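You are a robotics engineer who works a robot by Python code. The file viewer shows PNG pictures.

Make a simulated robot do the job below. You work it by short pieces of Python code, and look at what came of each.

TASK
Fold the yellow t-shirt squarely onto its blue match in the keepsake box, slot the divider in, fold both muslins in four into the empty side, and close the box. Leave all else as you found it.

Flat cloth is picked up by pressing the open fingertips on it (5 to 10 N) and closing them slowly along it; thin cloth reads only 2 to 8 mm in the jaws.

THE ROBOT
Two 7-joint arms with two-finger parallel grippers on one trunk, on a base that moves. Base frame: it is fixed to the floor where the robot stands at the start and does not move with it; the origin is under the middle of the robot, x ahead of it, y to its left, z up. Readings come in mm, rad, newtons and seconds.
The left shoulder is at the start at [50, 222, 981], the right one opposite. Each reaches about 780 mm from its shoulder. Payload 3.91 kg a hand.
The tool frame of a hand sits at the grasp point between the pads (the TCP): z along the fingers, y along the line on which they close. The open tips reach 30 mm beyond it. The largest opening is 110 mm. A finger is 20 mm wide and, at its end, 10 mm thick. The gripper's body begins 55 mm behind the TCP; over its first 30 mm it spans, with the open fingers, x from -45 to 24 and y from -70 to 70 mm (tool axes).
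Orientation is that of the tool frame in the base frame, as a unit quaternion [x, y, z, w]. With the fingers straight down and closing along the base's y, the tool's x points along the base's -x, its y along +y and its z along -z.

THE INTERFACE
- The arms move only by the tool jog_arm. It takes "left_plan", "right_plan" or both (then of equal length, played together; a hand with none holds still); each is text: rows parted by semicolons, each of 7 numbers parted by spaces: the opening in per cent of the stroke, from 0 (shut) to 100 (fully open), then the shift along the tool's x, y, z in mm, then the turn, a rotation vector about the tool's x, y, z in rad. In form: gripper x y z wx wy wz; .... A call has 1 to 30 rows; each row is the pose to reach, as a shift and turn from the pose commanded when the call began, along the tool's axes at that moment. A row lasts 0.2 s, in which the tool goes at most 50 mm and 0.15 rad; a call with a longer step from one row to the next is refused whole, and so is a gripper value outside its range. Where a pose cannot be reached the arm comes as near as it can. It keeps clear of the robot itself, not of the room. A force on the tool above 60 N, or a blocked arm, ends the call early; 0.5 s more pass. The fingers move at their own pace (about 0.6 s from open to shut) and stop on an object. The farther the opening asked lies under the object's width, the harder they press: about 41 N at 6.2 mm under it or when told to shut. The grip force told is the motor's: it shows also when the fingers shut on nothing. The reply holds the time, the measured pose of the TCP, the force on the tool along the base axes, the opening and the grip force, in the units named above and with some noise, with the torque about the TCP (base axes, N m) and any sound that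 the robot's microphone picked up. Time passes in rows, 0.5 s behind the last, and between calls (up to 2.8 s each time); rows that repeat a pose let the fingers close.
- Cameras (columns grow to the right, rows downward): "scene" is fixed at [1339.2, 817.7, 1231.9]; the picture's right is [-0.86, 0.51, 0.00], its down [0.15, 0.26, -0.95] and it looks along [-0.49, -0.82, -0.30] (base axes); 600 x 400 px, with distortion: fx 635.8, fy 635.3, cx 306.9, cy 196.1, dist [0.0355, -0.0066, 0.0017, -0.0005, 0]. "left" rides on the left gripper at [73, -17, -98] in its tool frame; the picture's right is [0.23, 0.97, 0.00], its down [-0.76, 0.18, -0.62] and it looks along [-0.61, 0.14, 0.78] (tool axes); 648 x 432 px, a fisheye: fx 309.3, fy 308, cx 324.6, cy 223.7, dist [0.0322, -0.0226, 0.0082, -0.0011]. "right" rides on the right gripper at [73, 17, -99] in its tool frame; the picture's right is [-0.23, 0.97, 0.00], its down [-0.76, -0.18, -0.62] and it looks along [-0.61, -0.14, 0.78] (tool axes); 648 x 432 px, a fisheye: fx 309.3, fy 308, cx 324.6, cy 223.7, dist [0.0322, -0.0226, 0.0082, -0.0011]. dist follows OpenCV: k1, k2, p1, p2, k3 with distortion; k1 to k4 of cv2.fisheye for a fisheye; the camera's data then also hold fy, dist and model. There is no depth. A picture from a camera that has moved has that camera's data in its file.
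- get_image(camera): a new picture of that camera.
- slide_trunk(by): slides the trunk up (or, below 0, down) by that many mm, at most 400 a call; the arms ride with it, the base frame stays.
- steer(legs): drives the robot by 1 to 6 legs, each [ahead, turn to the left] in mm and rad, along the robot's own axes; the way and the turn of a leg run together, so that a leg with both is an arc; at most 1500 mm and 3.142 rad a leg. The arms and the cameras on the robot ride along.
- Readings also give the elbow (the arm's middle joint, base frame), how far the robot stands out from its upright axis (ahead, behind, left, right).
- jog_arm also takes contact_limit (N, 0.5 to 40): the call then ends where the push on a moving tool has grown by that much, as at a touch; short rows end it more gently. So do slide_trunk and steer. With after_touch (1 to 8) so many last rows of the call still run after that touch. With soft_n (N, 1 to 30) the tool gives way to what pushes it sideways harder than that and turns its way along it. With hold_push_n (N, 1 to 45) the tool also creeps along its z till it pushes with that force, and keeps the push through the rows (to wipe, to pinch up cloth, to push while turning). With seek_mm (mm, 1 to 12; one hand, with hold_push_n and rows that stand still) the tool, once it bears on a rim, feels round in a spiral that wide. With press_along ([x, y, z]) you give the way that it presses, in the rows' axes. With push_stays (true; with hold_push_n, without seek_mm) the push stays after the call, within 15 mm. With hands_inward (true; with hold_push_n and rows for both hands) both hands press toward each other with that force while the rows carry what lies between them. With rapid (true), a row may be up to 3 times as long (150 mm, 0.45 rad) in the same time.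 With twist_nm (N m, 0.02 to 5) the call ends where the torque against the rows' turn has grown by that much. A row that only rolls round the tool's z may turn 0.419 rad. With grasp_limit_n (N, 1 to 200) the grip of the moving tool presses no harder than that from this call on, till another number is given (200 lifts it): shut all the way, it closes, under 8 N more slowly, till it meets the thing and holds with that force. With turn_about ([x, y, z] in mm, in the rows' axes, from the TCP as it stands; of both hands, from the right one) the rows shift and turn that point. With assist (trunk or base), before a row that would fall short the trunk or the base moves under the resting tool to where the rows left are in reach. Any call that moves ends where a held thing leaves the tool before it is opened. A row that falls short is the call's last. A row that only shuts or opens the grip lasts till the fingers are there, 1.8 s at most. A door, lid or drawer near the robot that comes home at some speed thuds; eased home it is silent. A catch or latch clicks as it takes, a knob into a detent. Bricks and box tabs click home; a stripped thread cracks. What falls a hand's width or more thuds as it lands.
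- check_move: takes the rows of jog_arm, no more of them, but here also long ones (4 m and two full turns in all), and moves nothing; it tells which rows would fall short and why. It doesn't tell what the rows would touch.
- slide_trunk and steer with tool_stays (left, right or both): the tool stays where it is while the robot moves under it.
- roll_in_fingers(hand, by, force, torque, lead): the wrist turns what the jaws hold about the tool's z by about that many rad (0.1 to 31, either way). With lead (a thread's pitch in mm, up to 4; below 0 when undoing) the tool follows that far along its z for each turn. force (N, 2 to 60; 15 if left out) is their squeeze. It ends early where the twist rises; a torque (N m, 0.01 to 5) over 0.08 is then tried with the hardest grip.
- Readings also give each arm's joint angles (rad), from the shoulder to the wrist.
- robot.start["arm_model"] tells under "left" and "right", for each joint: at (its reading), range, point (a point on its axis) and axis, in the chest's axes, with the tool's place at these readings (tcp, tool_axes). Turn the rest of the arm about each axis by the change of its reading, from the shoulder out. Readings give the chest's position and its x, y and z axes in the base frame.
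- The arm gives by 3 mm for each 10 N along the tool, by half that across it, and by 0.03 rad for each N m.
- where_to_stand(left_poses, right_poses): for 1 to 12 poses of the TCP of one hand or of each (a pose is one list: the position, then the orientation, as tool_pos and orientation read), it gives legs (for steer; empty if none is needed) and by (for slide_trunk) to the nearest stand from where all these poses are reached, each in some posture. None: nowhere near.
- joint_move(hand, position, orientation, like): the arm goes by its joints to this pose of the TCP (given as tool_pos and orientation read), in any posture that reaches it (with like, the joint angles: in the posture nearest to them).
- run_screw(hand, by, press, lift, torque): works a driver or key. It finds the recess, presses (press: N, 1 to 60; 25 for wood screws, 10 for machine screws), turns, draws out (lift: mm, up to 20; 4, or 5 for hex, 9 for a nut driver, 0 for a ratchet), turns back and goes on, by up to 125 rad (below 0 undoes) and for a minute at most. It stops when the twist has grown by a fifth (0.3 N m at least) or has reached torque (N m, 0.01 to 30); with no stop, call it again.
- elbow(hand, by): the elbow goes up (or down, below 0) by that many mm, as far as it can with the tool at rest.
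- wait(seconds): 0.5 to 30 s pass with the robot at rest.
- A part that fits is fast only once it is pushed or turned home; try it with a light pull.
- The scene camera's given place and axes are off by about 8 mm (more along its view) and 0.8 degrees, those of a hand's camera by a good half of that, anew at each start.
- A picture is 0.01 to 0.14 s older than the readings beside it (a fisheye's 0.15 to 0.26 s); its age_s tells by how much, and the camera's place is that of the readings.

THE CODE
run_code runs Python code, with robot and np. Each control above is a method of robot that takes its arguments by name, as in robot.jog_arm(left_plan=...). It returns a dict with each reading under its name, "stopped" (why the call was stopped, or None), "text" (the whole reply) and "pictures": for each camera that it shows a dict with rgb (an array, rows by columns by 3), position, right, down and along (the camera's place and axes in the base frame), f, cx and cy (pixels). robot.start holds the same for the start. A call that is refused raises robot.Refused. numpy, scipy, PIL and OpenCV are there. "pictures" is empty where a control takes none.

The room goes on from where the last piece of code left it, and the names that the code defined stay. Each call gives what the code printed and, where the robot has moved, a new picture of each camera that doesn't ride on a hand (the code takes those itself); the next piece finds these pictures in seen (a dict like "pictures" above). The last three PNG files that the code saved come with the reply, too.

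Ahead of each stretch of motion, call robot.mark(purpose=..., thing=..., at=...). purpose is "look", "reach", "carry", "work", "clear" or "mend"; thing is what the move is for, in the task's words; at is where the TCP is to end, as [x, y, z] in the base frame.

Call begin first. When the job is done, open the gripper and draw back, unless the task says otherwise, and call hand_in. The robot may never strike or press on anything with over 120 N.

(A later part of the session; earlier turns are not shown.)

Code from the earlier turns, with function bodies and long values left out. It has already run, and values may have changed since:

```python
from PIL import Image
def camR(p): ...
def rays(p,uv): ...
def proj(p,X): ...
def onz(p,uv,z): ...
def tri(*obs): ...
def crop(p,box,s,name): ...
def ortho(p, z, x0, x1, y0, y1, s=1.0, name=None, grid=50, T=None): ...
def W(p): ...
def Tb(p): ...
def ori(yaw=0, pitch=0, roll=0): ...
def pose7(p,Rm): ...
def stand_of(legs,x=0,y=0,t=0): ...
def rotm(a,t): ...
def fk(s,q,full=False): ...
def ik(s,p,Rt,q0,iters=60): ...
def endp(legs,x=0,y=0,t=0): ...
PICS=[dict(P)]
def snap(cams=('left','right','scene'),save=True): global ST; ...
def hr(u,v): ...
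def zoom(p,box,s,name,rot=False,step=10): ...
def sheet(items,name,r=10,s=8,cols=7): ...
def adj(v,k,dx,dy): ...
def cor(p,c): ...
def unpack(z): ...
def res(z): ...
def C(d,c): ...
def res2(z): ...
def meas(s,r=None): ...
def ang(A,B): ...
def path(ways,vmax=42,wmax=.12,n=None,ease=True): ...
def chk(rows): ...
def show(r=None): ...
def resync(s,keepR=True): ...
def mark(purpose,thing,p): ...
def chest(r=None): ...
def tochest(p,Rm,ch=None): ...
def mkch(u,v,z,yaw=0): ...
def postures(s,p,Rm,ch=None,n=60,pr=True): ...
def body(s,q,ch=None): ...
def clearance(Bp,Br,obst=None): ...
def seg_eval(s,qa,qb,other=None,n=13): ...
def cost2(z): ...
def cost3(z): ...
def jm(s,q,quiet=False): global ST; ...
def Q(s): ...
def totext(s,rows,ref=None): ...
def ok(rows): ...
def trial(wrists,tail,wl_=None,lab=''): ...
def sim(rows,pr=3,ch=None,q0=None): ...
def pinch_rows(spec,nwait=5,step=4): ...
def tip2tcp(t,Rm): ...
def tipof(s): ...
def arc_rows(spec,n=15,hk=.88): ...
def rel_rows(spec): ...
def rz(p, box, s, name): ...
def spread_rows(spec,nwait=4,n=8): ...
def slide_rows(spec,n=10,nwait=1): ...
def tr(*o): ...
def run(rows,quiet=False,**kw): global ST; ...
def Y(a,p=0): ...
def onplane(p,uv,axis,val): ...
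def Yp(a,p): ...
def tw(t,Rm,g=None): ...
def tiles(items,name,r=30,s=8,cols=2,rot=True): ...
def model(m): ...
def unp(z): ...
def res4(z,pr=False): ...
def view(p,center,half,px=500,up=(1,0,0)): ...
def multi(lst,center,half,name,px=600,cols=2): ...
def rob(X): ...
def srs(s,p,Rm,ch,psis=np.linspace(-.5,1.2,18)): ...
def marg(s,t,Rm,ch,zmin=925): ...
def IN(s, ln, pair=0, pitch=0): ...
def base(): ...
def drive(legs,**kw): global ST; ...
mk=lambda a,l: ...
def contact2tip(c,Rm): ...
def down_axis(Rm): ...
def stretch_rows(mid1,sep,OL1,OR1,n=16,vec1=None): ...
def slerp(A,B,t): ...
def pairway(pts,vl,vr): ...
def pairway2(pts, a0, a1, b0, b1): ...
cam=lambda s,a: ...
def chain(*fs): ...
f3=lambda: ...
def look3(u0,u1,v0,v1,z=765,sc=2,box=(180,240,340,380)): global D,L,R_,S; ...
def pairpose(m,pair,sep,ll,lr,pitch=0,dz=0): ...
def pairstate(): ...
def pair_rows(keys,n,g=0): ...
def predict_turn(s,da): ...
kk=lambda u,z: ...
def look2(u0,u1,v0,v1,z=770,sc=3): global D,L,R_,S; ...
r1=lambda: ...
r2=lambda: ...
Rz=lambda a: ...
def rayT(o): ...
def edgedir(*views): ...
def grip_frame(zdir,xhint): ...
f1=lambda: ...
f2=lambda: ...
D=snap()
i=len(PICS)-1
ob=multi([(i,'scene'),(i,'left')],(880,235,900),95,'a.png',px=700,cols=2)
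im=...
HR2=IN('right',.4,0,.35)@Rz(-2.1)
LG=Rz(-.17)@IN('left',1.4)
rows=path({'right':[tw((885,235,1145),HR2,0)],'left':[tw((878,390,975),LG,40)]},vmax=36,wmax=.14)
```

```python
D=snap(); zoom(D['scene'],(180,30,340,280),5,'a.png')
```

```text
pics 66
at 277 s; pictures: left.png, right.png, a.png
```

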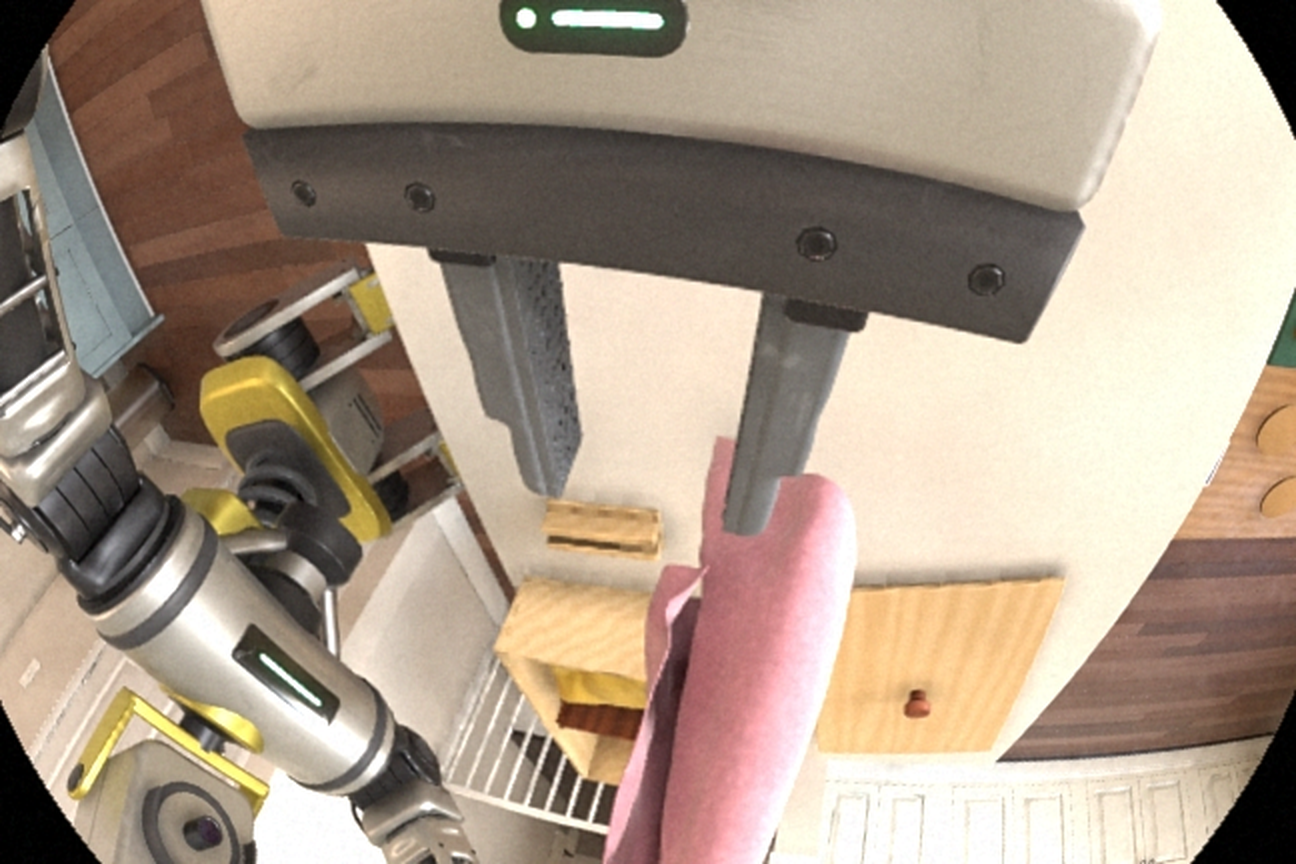

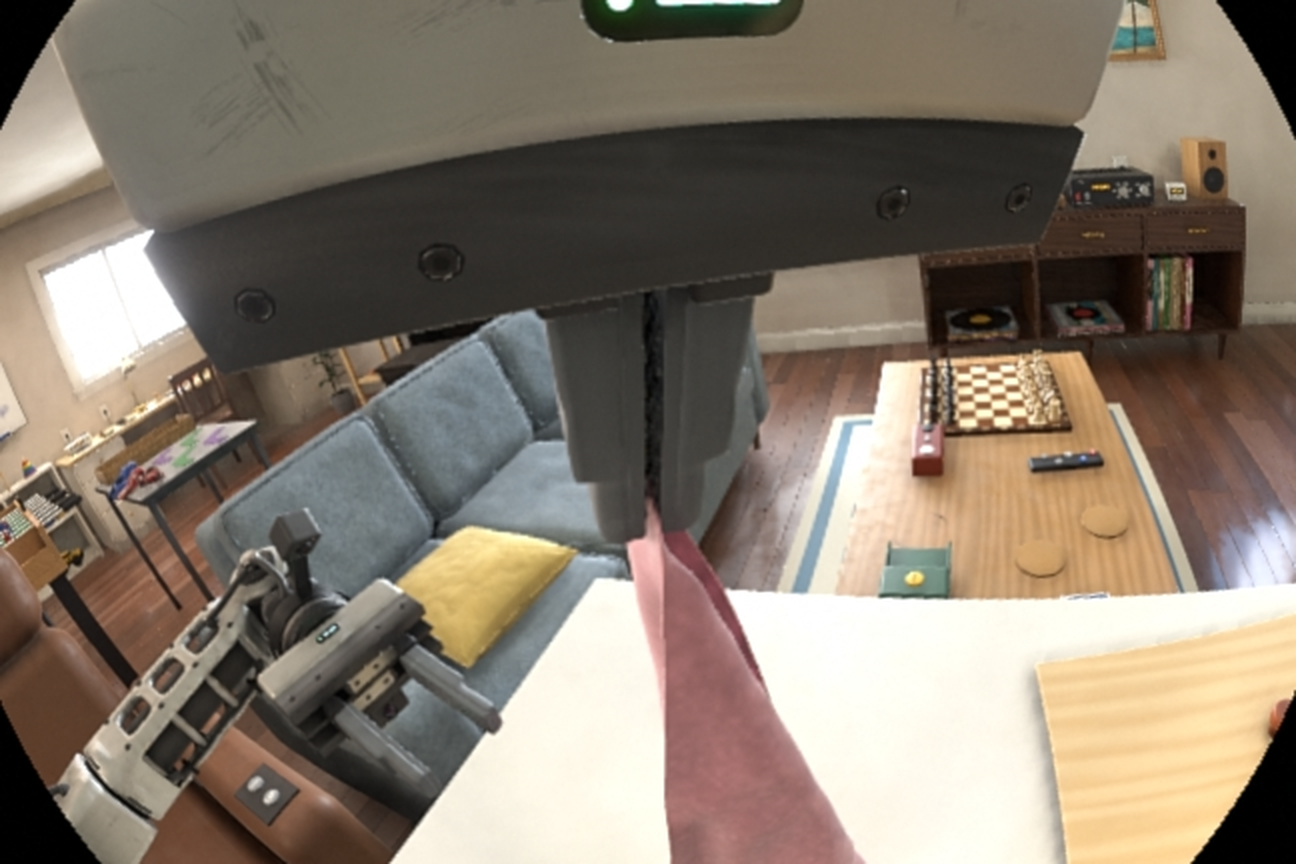

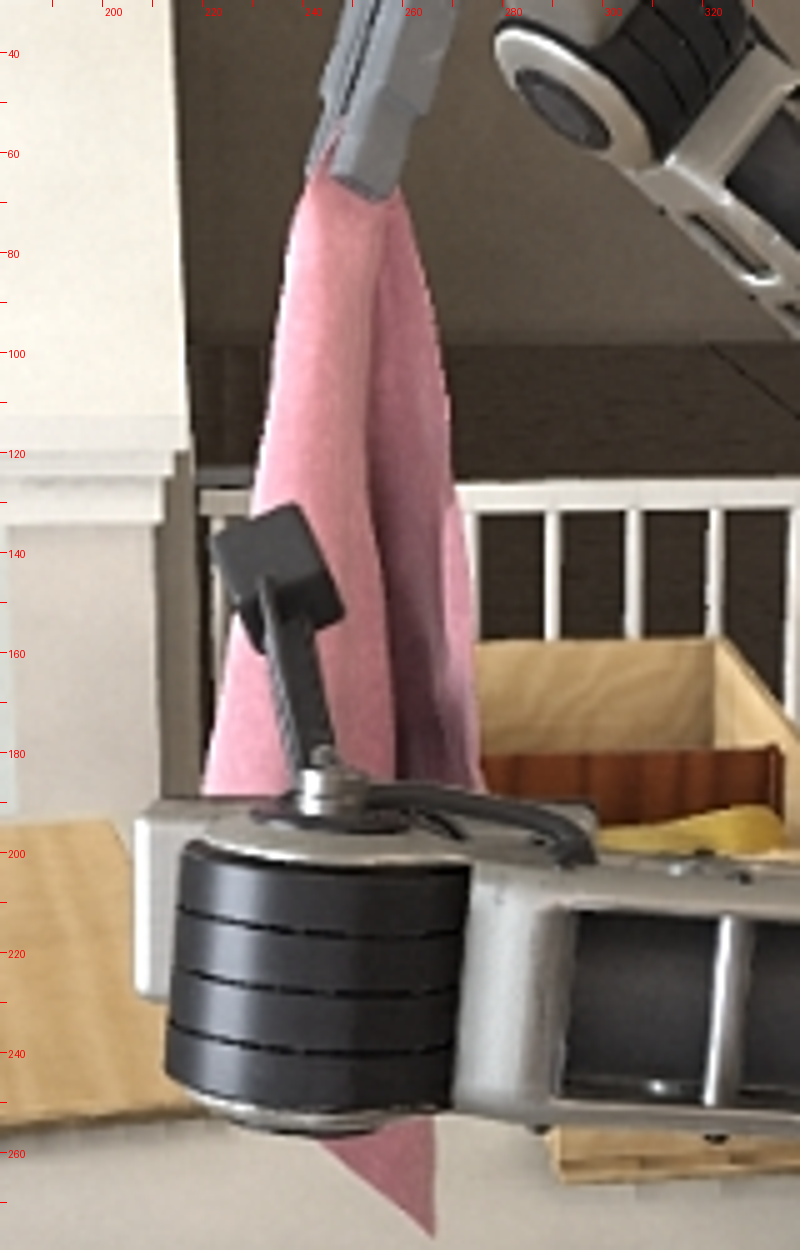

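```python
S,L,R_=C(D,'scene'),C(D,'left'),C(D,'right'); i0=len(PICS)-1
print(Tb(L['position']).round())
for v in (250,260,270,280,290,300):
    X=onplane(L,[hr(707,567)],1,v)[0]; print(v,X.round(),np.linalg.norm(X-[885,235,1144]).round())
for sp,lp in (((268,135),(637,745)),):
    pass
ob=multi([(i0,'left')],(865,270,945),60,'a.png',px=800,cols=1)
```

```text
[ 918.  502. 1080.]
250 [873. 250. 899.] 246.0
260 [875. 260. 906.] 239.0
270 [877. 270. 913.] 233.0
280 [879. 280. 921.] 228.0
290 [880. 290. 928.] 223.0
300 [882. 300. 935.] 219.0
at 277 s; pictures: a.png
```

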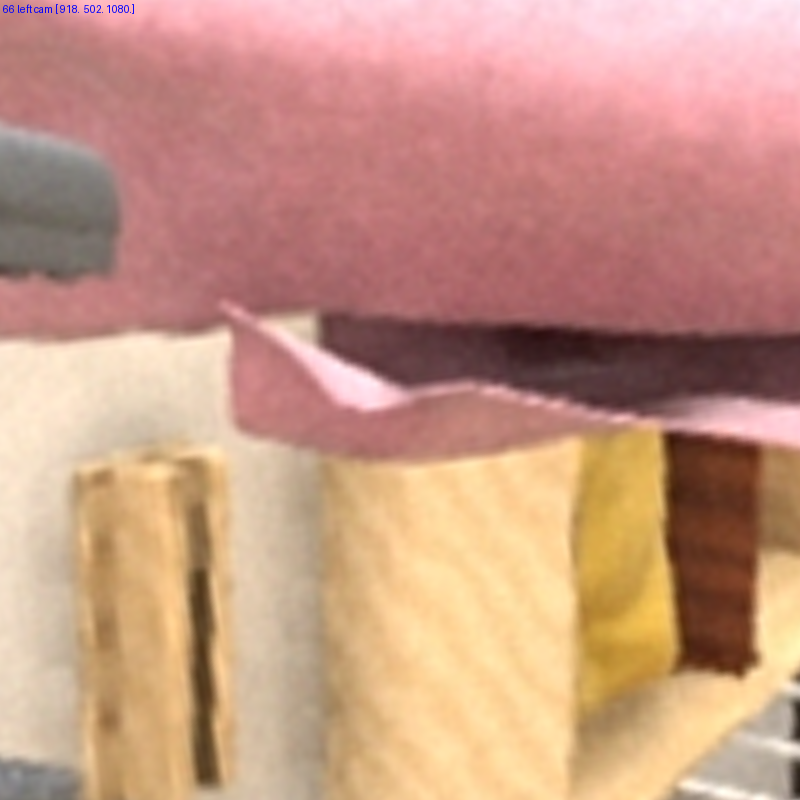

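```python
LG2=Rz(-.2)@IN('left',1.52)
rows=path({'left':[tw((880,342,936),LG2,36)]},vmax=26)
if ok(rows):
    mark('reach','pink muslin',rows['left'][-1][0]); run(rows)
```

```text
check 4 rows: every row is in reach
left  pos [886.  371.6 937.7] err [0.  0.2 0.2] aerr 0.005 F [0.  3.5 2.1] grip 37.0 0.0N elbow [637. 573. 955.] q [1.428, 0.831, -1.442, 1.119, -0.15, 1.649, -1.593]
right pos [ 874.9  223.1 1170.4] err [-0.7 -0.2 -0.6] aerr 0.001 F [ 0.1  0.9 -0.4] grip 1.7 41.1N elbow [ 751.  -88. 1181.] q [2.285, 0.133, -1.368, 1.115, -1.225, 1.616, -2.435]
stopped: None | chest [444. 108. 984.] | time_s: 281.3 / left joints allow a turn about the tool's z of: [1.571, -5.061]
at 281 s; pictures: scene
```

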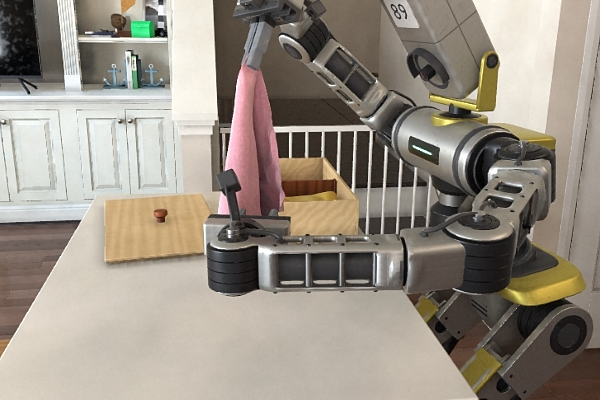

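```python
D=snap(); i1=len(PICS)-1
ob=multi([(i0,'left'),(i1,'left')],(872,278,935),45,'a.png',px=700,cols=2)
```

```text
pics 67
at 282 s; pictures: left.png, right.png, a.png
```

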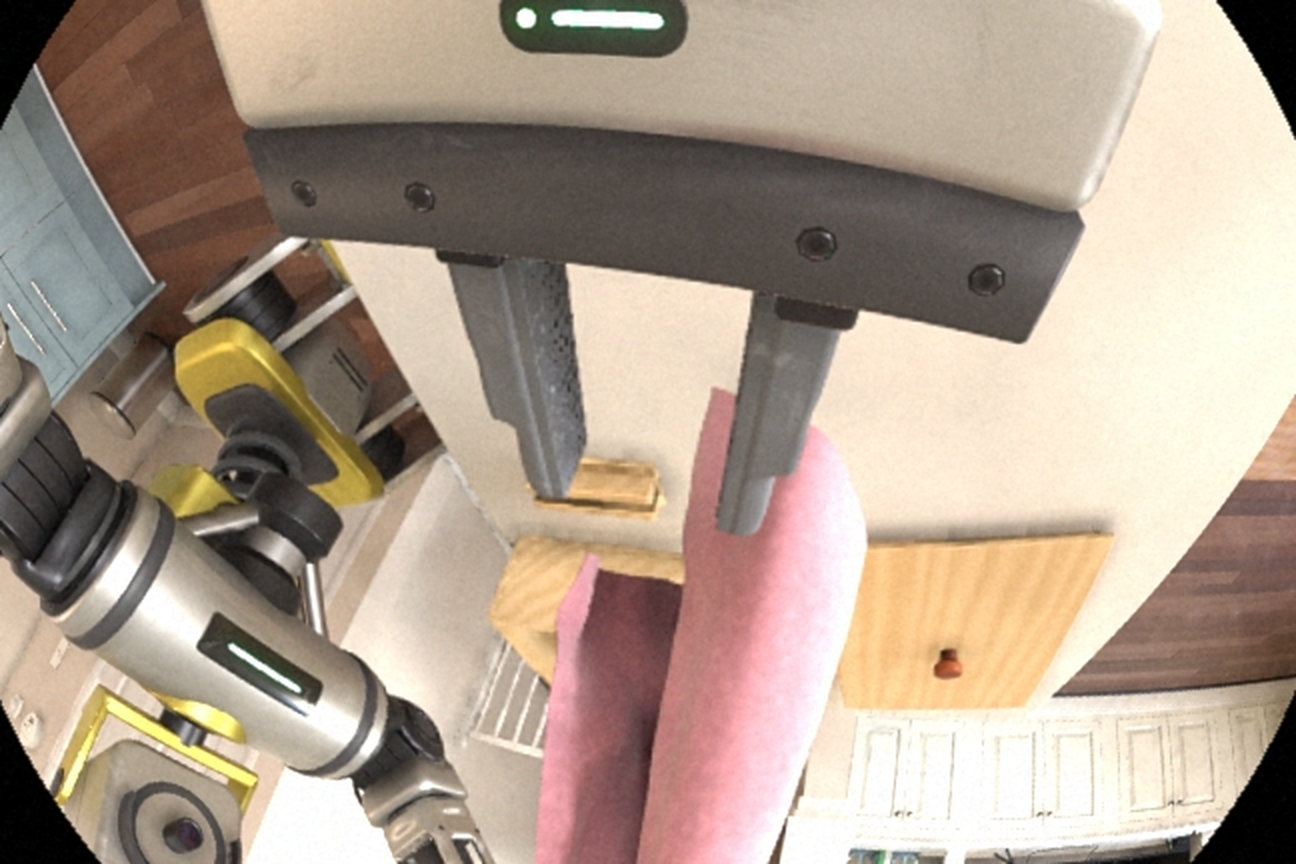

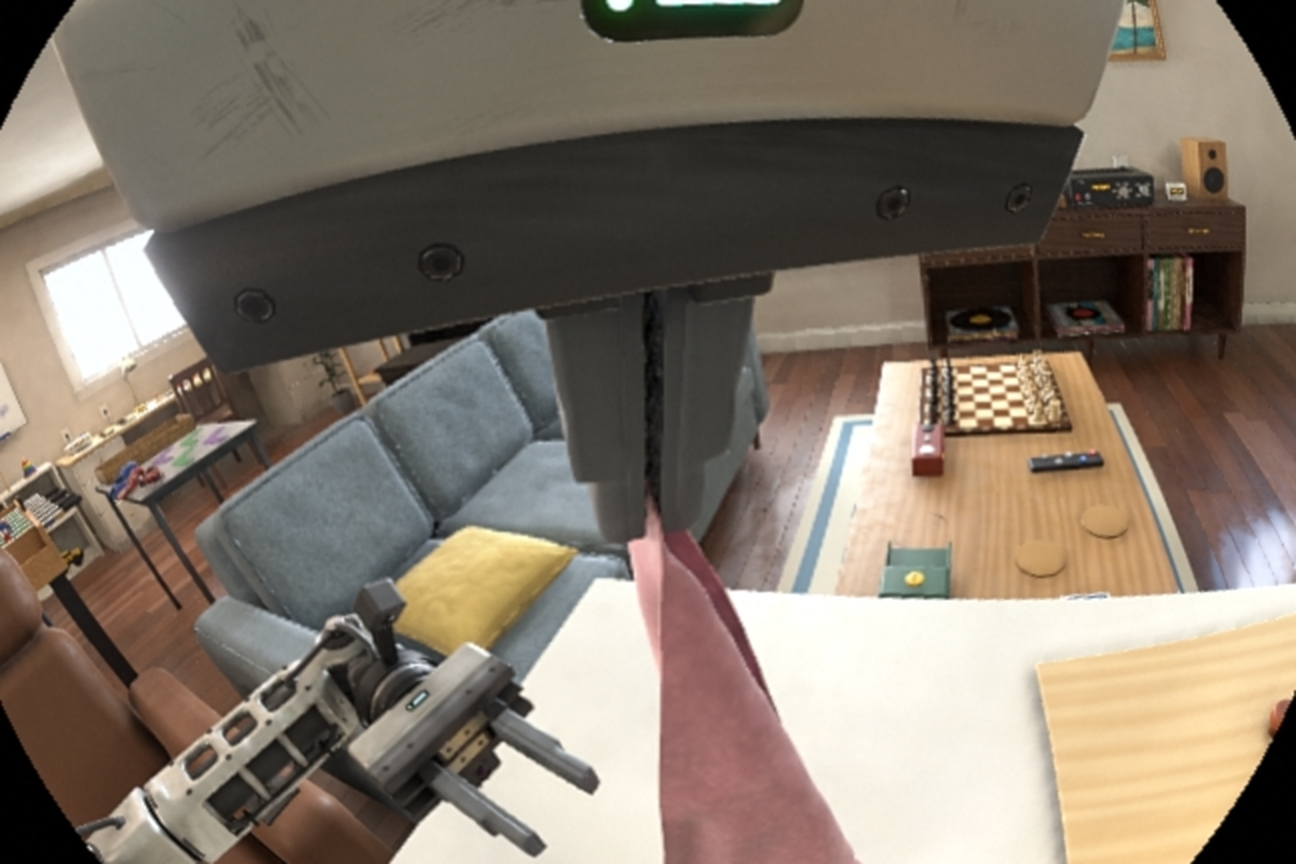

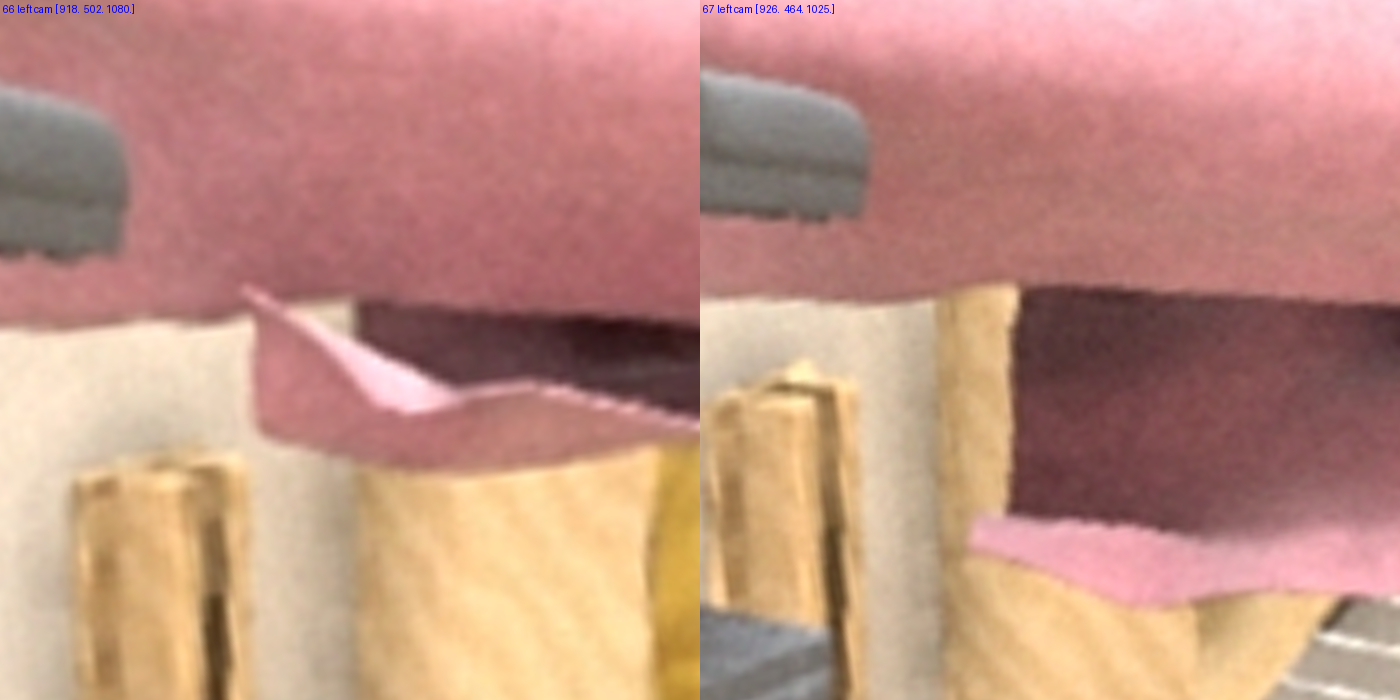

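```python
D=snap(); i2=len(PICS)-1
ob=multi([(i1,'left'),(i2,'left'),(i1,'scene'),(i2,'scene')],(865,278,950),70,'a.png',px=600,cols=2)
print(robot.get_image(camera='left')['text'][:200])
```

```text
pics 68
taken
at 282 s; pictures: left.png, right.png, a.png
```

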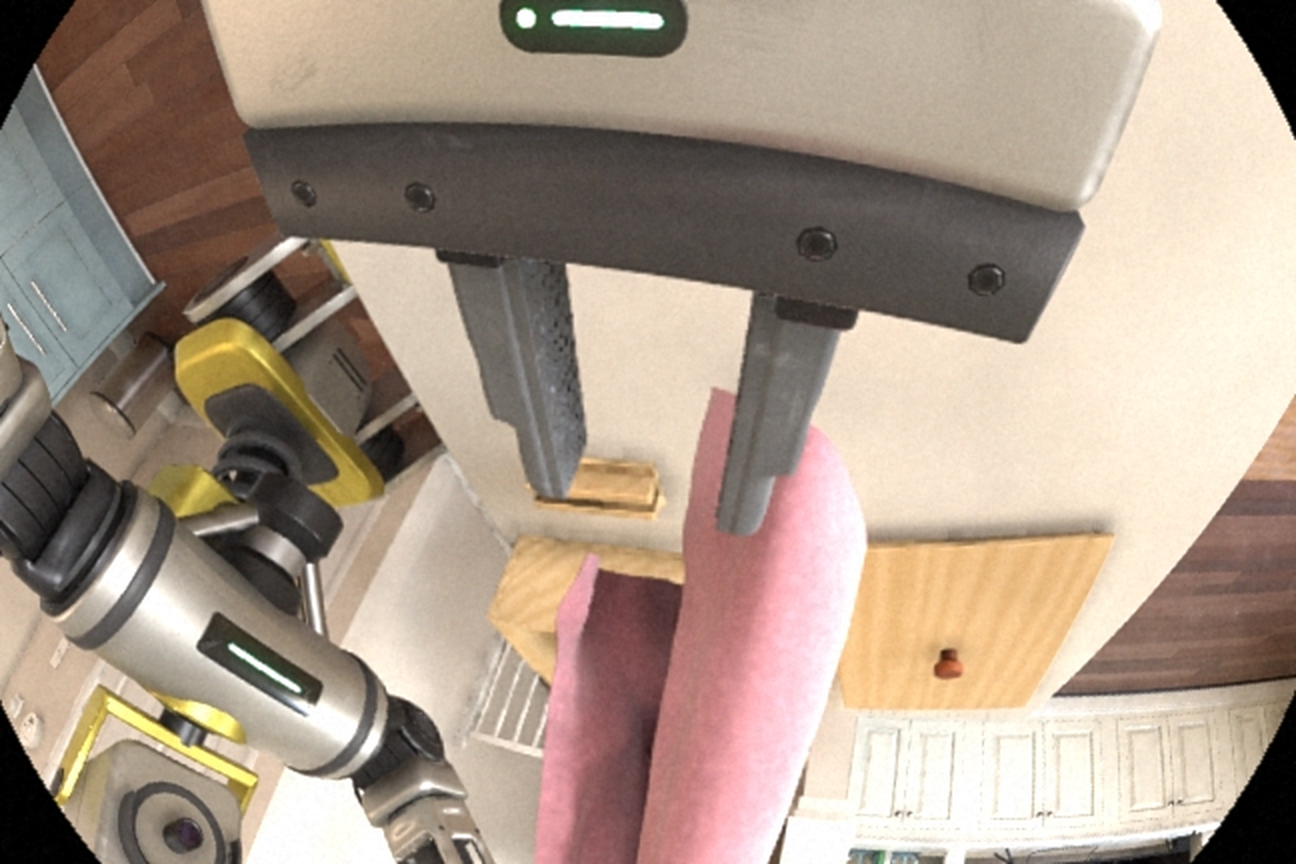

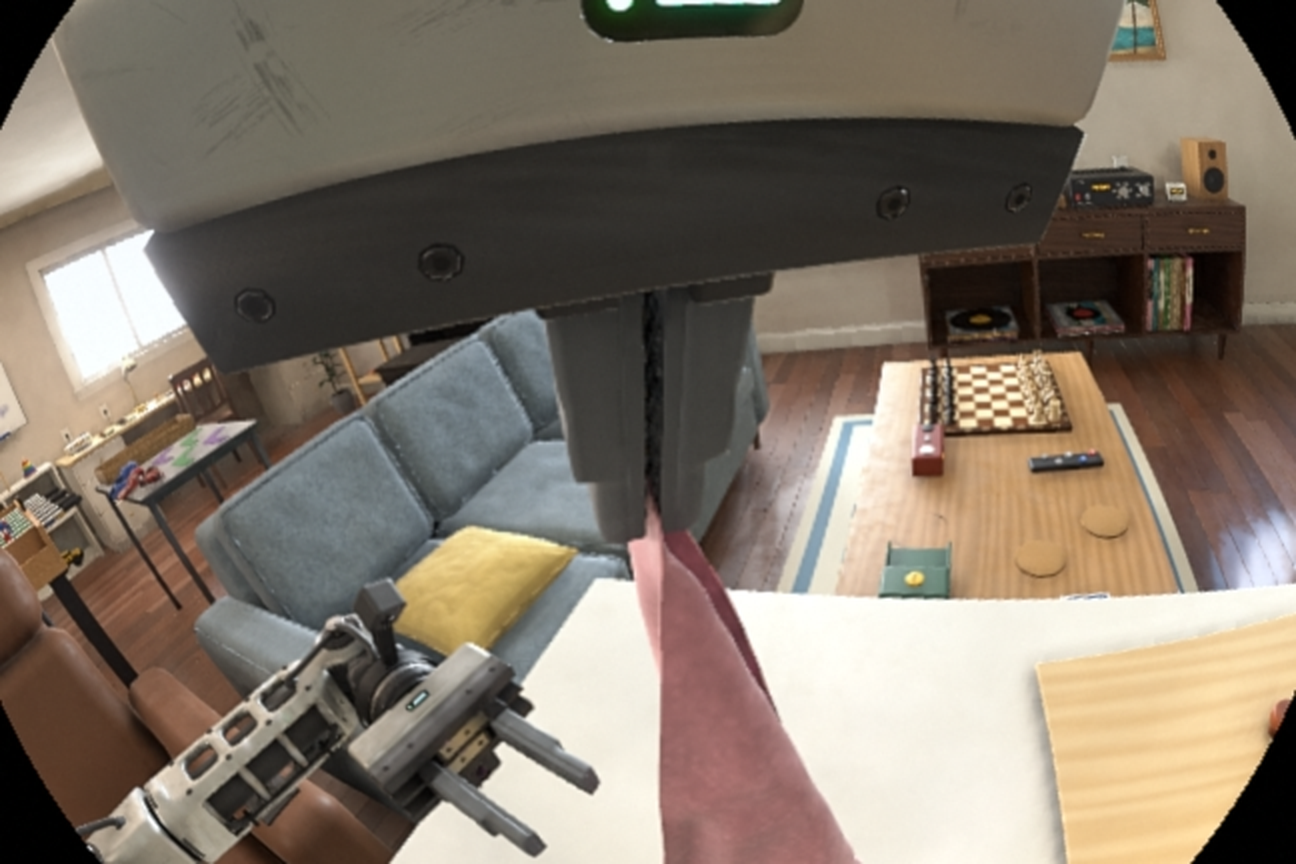

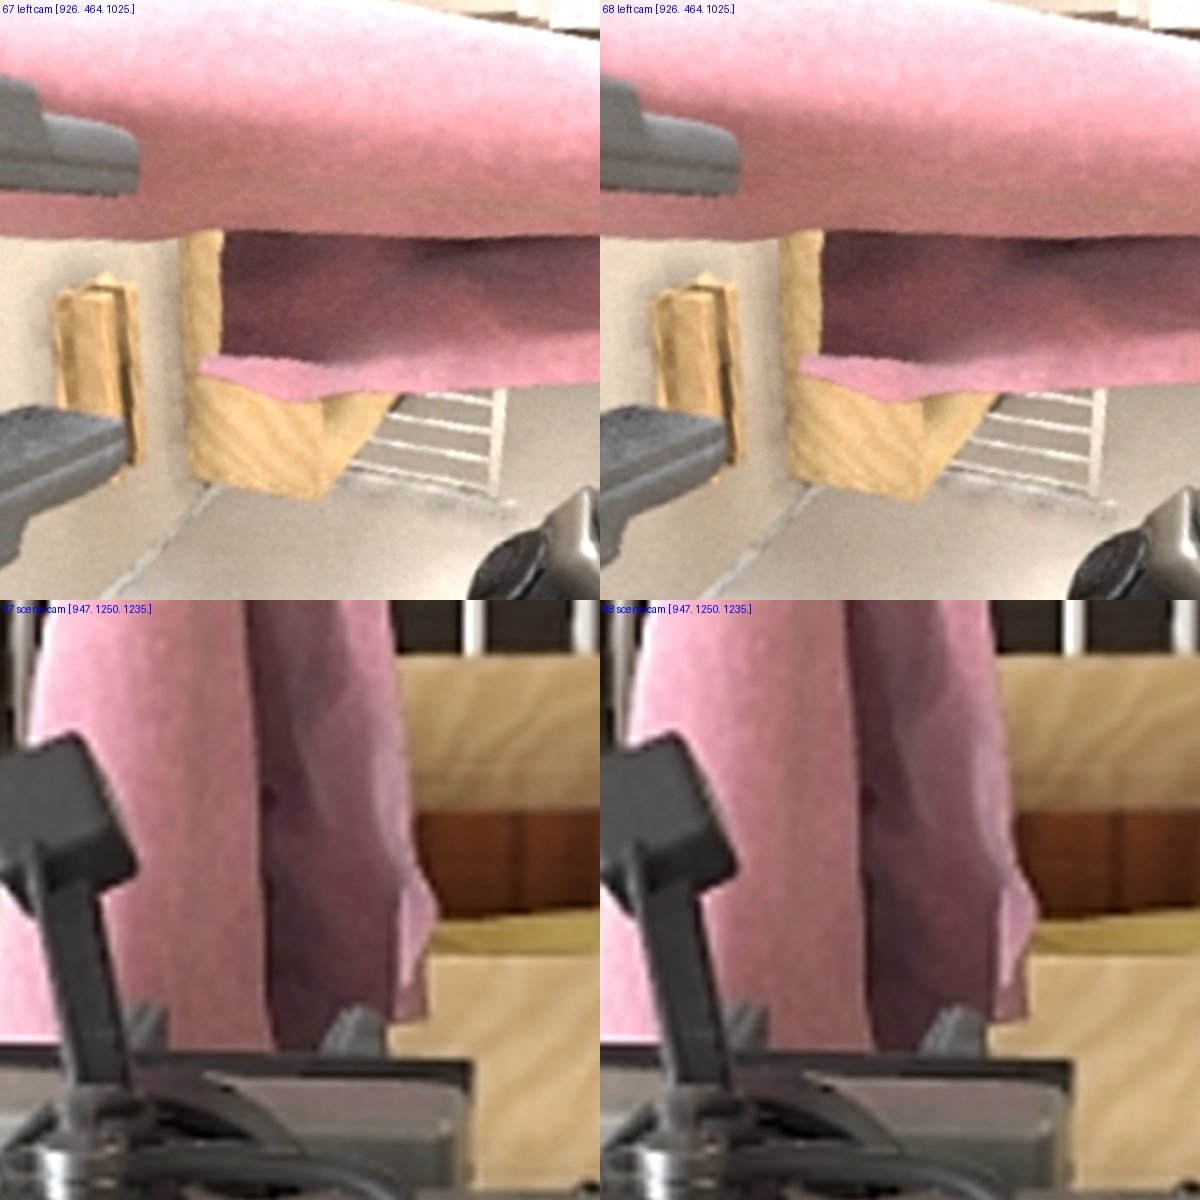

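```python
print('tip',tr(ob(1008,992),ob(799,374)),tr(ob(1008,992),ob(805,356)))
print('kink',tr(ob(1037,915),ob(905,402)),'up',tr(ob(1013,850),ob(990,392)))
print('low',tr(ob(1028,1020),ob(822,355)), tr(ob(990,1022),ob(822,300)))
```

```text
tip (array([840.5, 276.5, 924.1]), [2.4, 2.4]) (array([839.5, 262.7, 919.1]), [3.1, 3.1])
kink (array([829.7, 256.4, 940.9]), [1.9, 1.9]) up (array([836.4, 259. , 961.6]), [5.3, 5.3])
low (array([828.9, 230.8, 904.7]), [0.4, 0.4]) (array([837.1, 205.7, 894.4]), [1.9, 1.9])
at 282 s; pictures: none, as the robot has not moved
```

```python
LG3=Rz(-.22)@IN('left',1.27); X=np.array([839.5,273.,922.5])
t=X+20*LG3[:,2]+9*LG3[:,0]; print(t)
rows=path({'left':[tw(t-42*LG3[:,2],LG3,36),tw(t,LG3,36)]},vmax=24)
p=rows['left'][-1][0]; rows['left']+=[(p,LG3,20),(p,LG3,0),(p,LG3,0)]
if ok(rows):
    mark('reach','pink muslin',p); run(rows)
    D=snap(); zoom(D['scene'],(180,30,340,280),5,'a.png')
```

```text
[834.75 251.76 925.17]
check 9 rows: every row is in reach
left  pos [840.4 279.7 933.9] err [-0.6 -0.  -0.2] aerr 0.001 F [0.6 3.5 0.9] grip 1.7 40.5N elbow [622. 585. 979.] q [1.55, 0.897, -1.515, 1.587, -0.34, 1.29, -1.435]
right pos [ 874.9  223.1 1170.4] err [-0.6 -0.3 -0.6] aerr 0.001 F [ 0.5  0.6 -1.1] grip 1.7 40.8N elbow [ 751.  -87. 1180.] q [2.286, 0.131, -1.367, 1.107, -1.223, 1.62, -2.438]
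stopped: None | chest [444. 109. 982.] | time_s: 284.1 / left joints allow a turn about the tool's z of: [2.094, -4.887]
pics 69
at 284 s; pictures: scene, left.png, right.png, a.png
```

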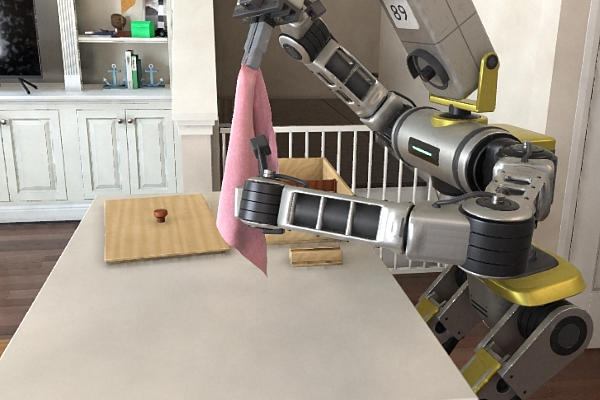

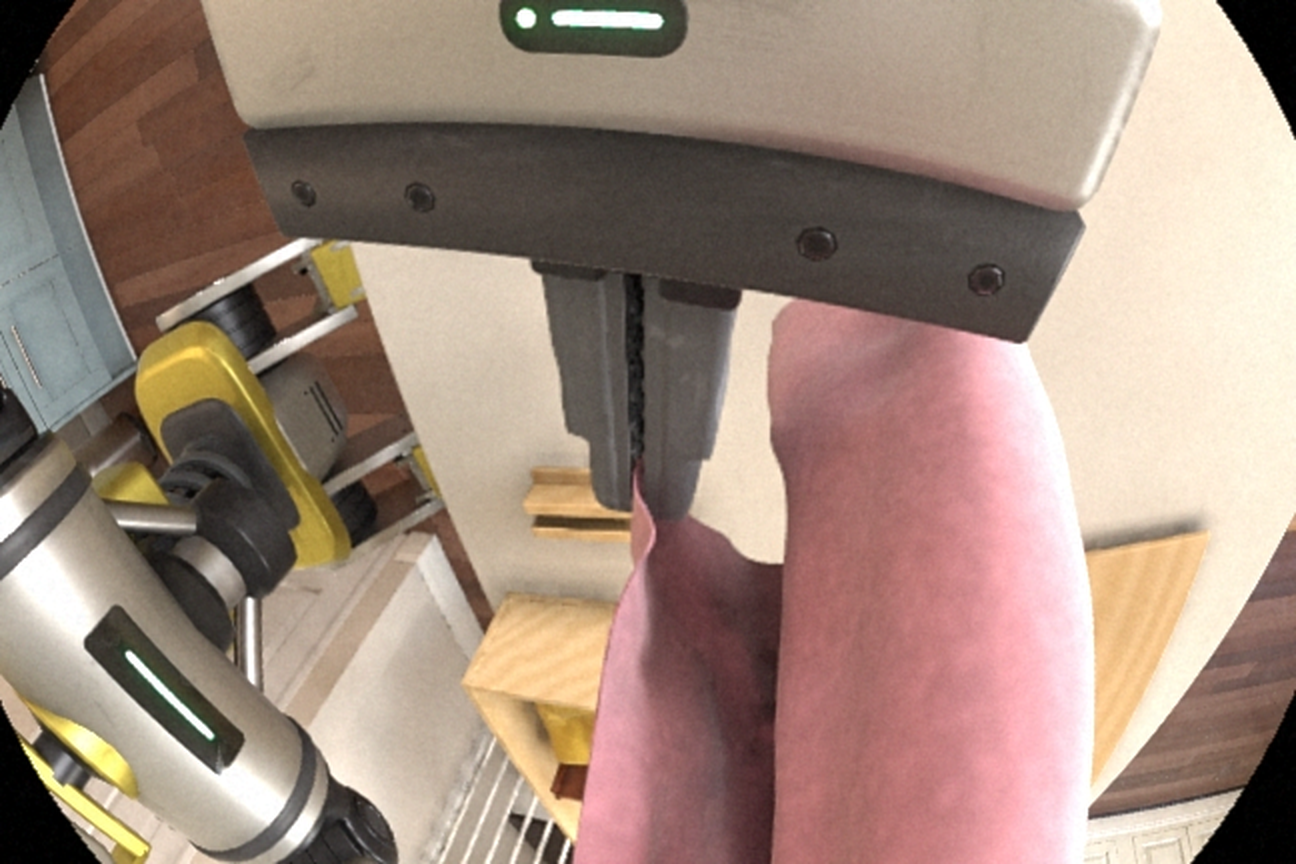

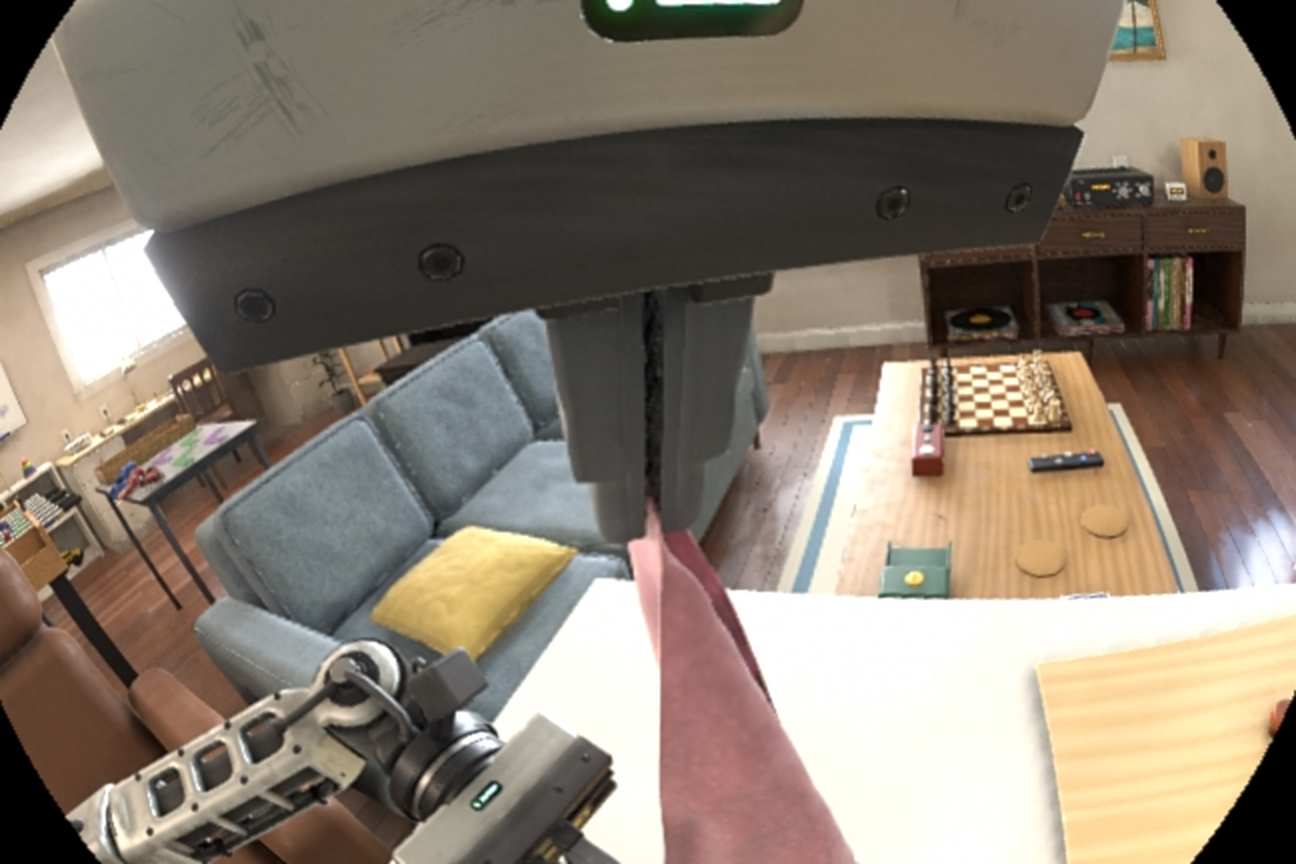

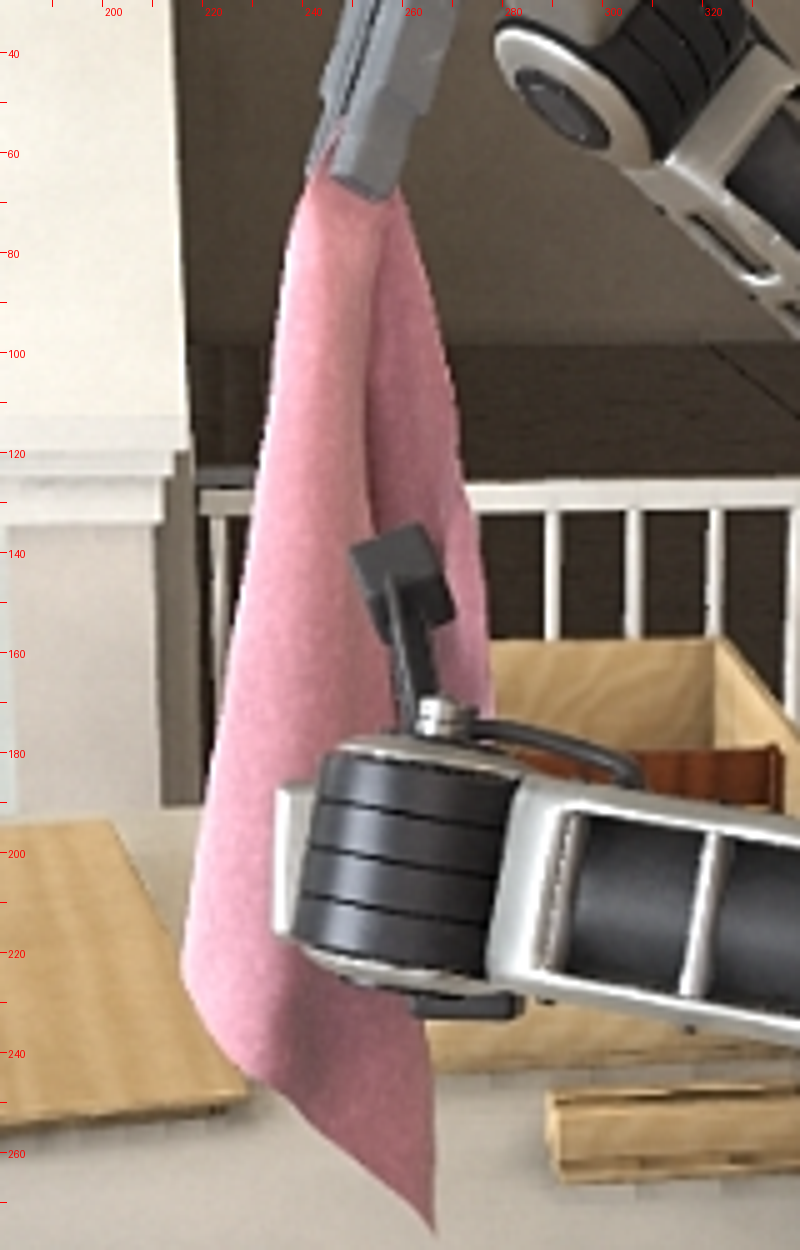

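```python
OL1=IN('left',.3,0,.25); OR1=IN('right',.3,0,.25)
rows=stretch_rows((785,310,1066),227,OL1,OR1,n=18)
N=len(rows['left'])
for s in rows: rows[s]=[(p+[0,0,14*np.sin(np.pi*(k+1)/N)],Rm,g) for k,(p,Rm,g) in enumerate(rows[s])]
print(round(ang(rows['right'][5][1],rows['right'][6][1]),3)); sim(rows,6)
print([round(float(np.linalg.norm(cam('left',a)-cam('right',b)))) for a,b in zip(rows['left'],rows['right'])])
if ok(rows):
    mark('work','pink muslin',rows['left'][-1][0]); run(rows)
```

```text
0.13
left 0 [838. 287. 940.] [ 1.58  0.92 -1.52  1.6  -0.36  1.3  -1.41] elbow [616. 589. 985.] 0 0.0
left 6 [812. 360. 997.] [ 1.88  1.09 -1.52  1.67 -0.6   1.46 -1.17] elbow [ 565.  610. 1030.] 0 0.0
left 12 [ 790.  412. 1057.] [ 2.14  1.1  -1.5   1.66 -0.83  1.7  -1.01] elbow [ 543.  610. 1065.] 0 0.0
left 17 [ 778.  432. 1094.] [ 2.28  1.06 -1.49  1.65 -0.98  1.84 -0.95] elbow [ 539.  602. 1089.] 0 0.0
right 0 [ 873.  220. 1173.] [ 2.3   0.13 -1.37  1.11 -1.22  1.63 -2.37] elbow [ 748.  -88. 1183.] 0 0.0
right 6 [ 839.  193. 1169.] [ 2.38  0.22 -1.43  1.27 -1.11  1.64 -1.51] elbow [ 734. -117. 1197.] 0 0.0
right 12 [ 803.  183. 1134.] [ 2.44  0.3  -1.53  1.5  -0.99  1.56 -0.64] elbow [ 723. -142. 1205.] 0 0.0
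right 17 [ 778.  188. 1094.] [ 2.48  0.33 -1.61  1.67 -0.92  1.42 -0.06] elbow [ 716. -150. 1209.] 0 0.0
[278, 276, 272, 266, 260, 252, 244, 235, 226, 216, 207, 197, 188, 180, 173, 167, 164, 163]
check 18 rows: every row is in reach
left  pos [ 778.6  432.3 1094.2] err [ 0.7 -0.   0.4] aerr 0.005 F [-0.2  2.3  0.2] grip 1.7 41.3N elbow [ 543.  602. 1087.] q [2.255, 1.056, -1.454, 1.648, -0.993, 1.855, -0.942]
right pos [ 777.2  187.  1093. ] err [-0.7 -0.7 -0.8] aerr 0.007 F [ 2.3 -0.1  0.8] grip 1.7 41.3N elbow [ 715. -151. 1210.] q [2.487, 0.328, -1.616, 1.672, -0.916, 1.414, -0.061]
stopped: None | chest [444. 109. 982.] | time_s: 288.2 / left joints allow a turn about the tool's z of: [2.094, -4.189] / right joints allow a turn about the tool's z of: [3.491, -3.142]
at 288 s; pictures: scene
```

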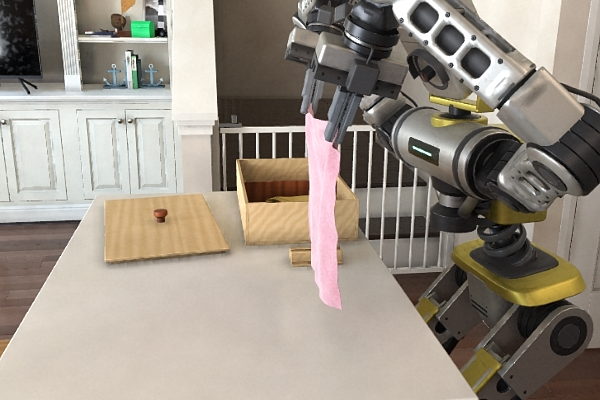

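```python
D=snap(); zoom(D['scene'],(240,60,400,320),4,'a.png')
```

```text
pics 70
at 290 s; pictures: left.png, right.png, a.png
```

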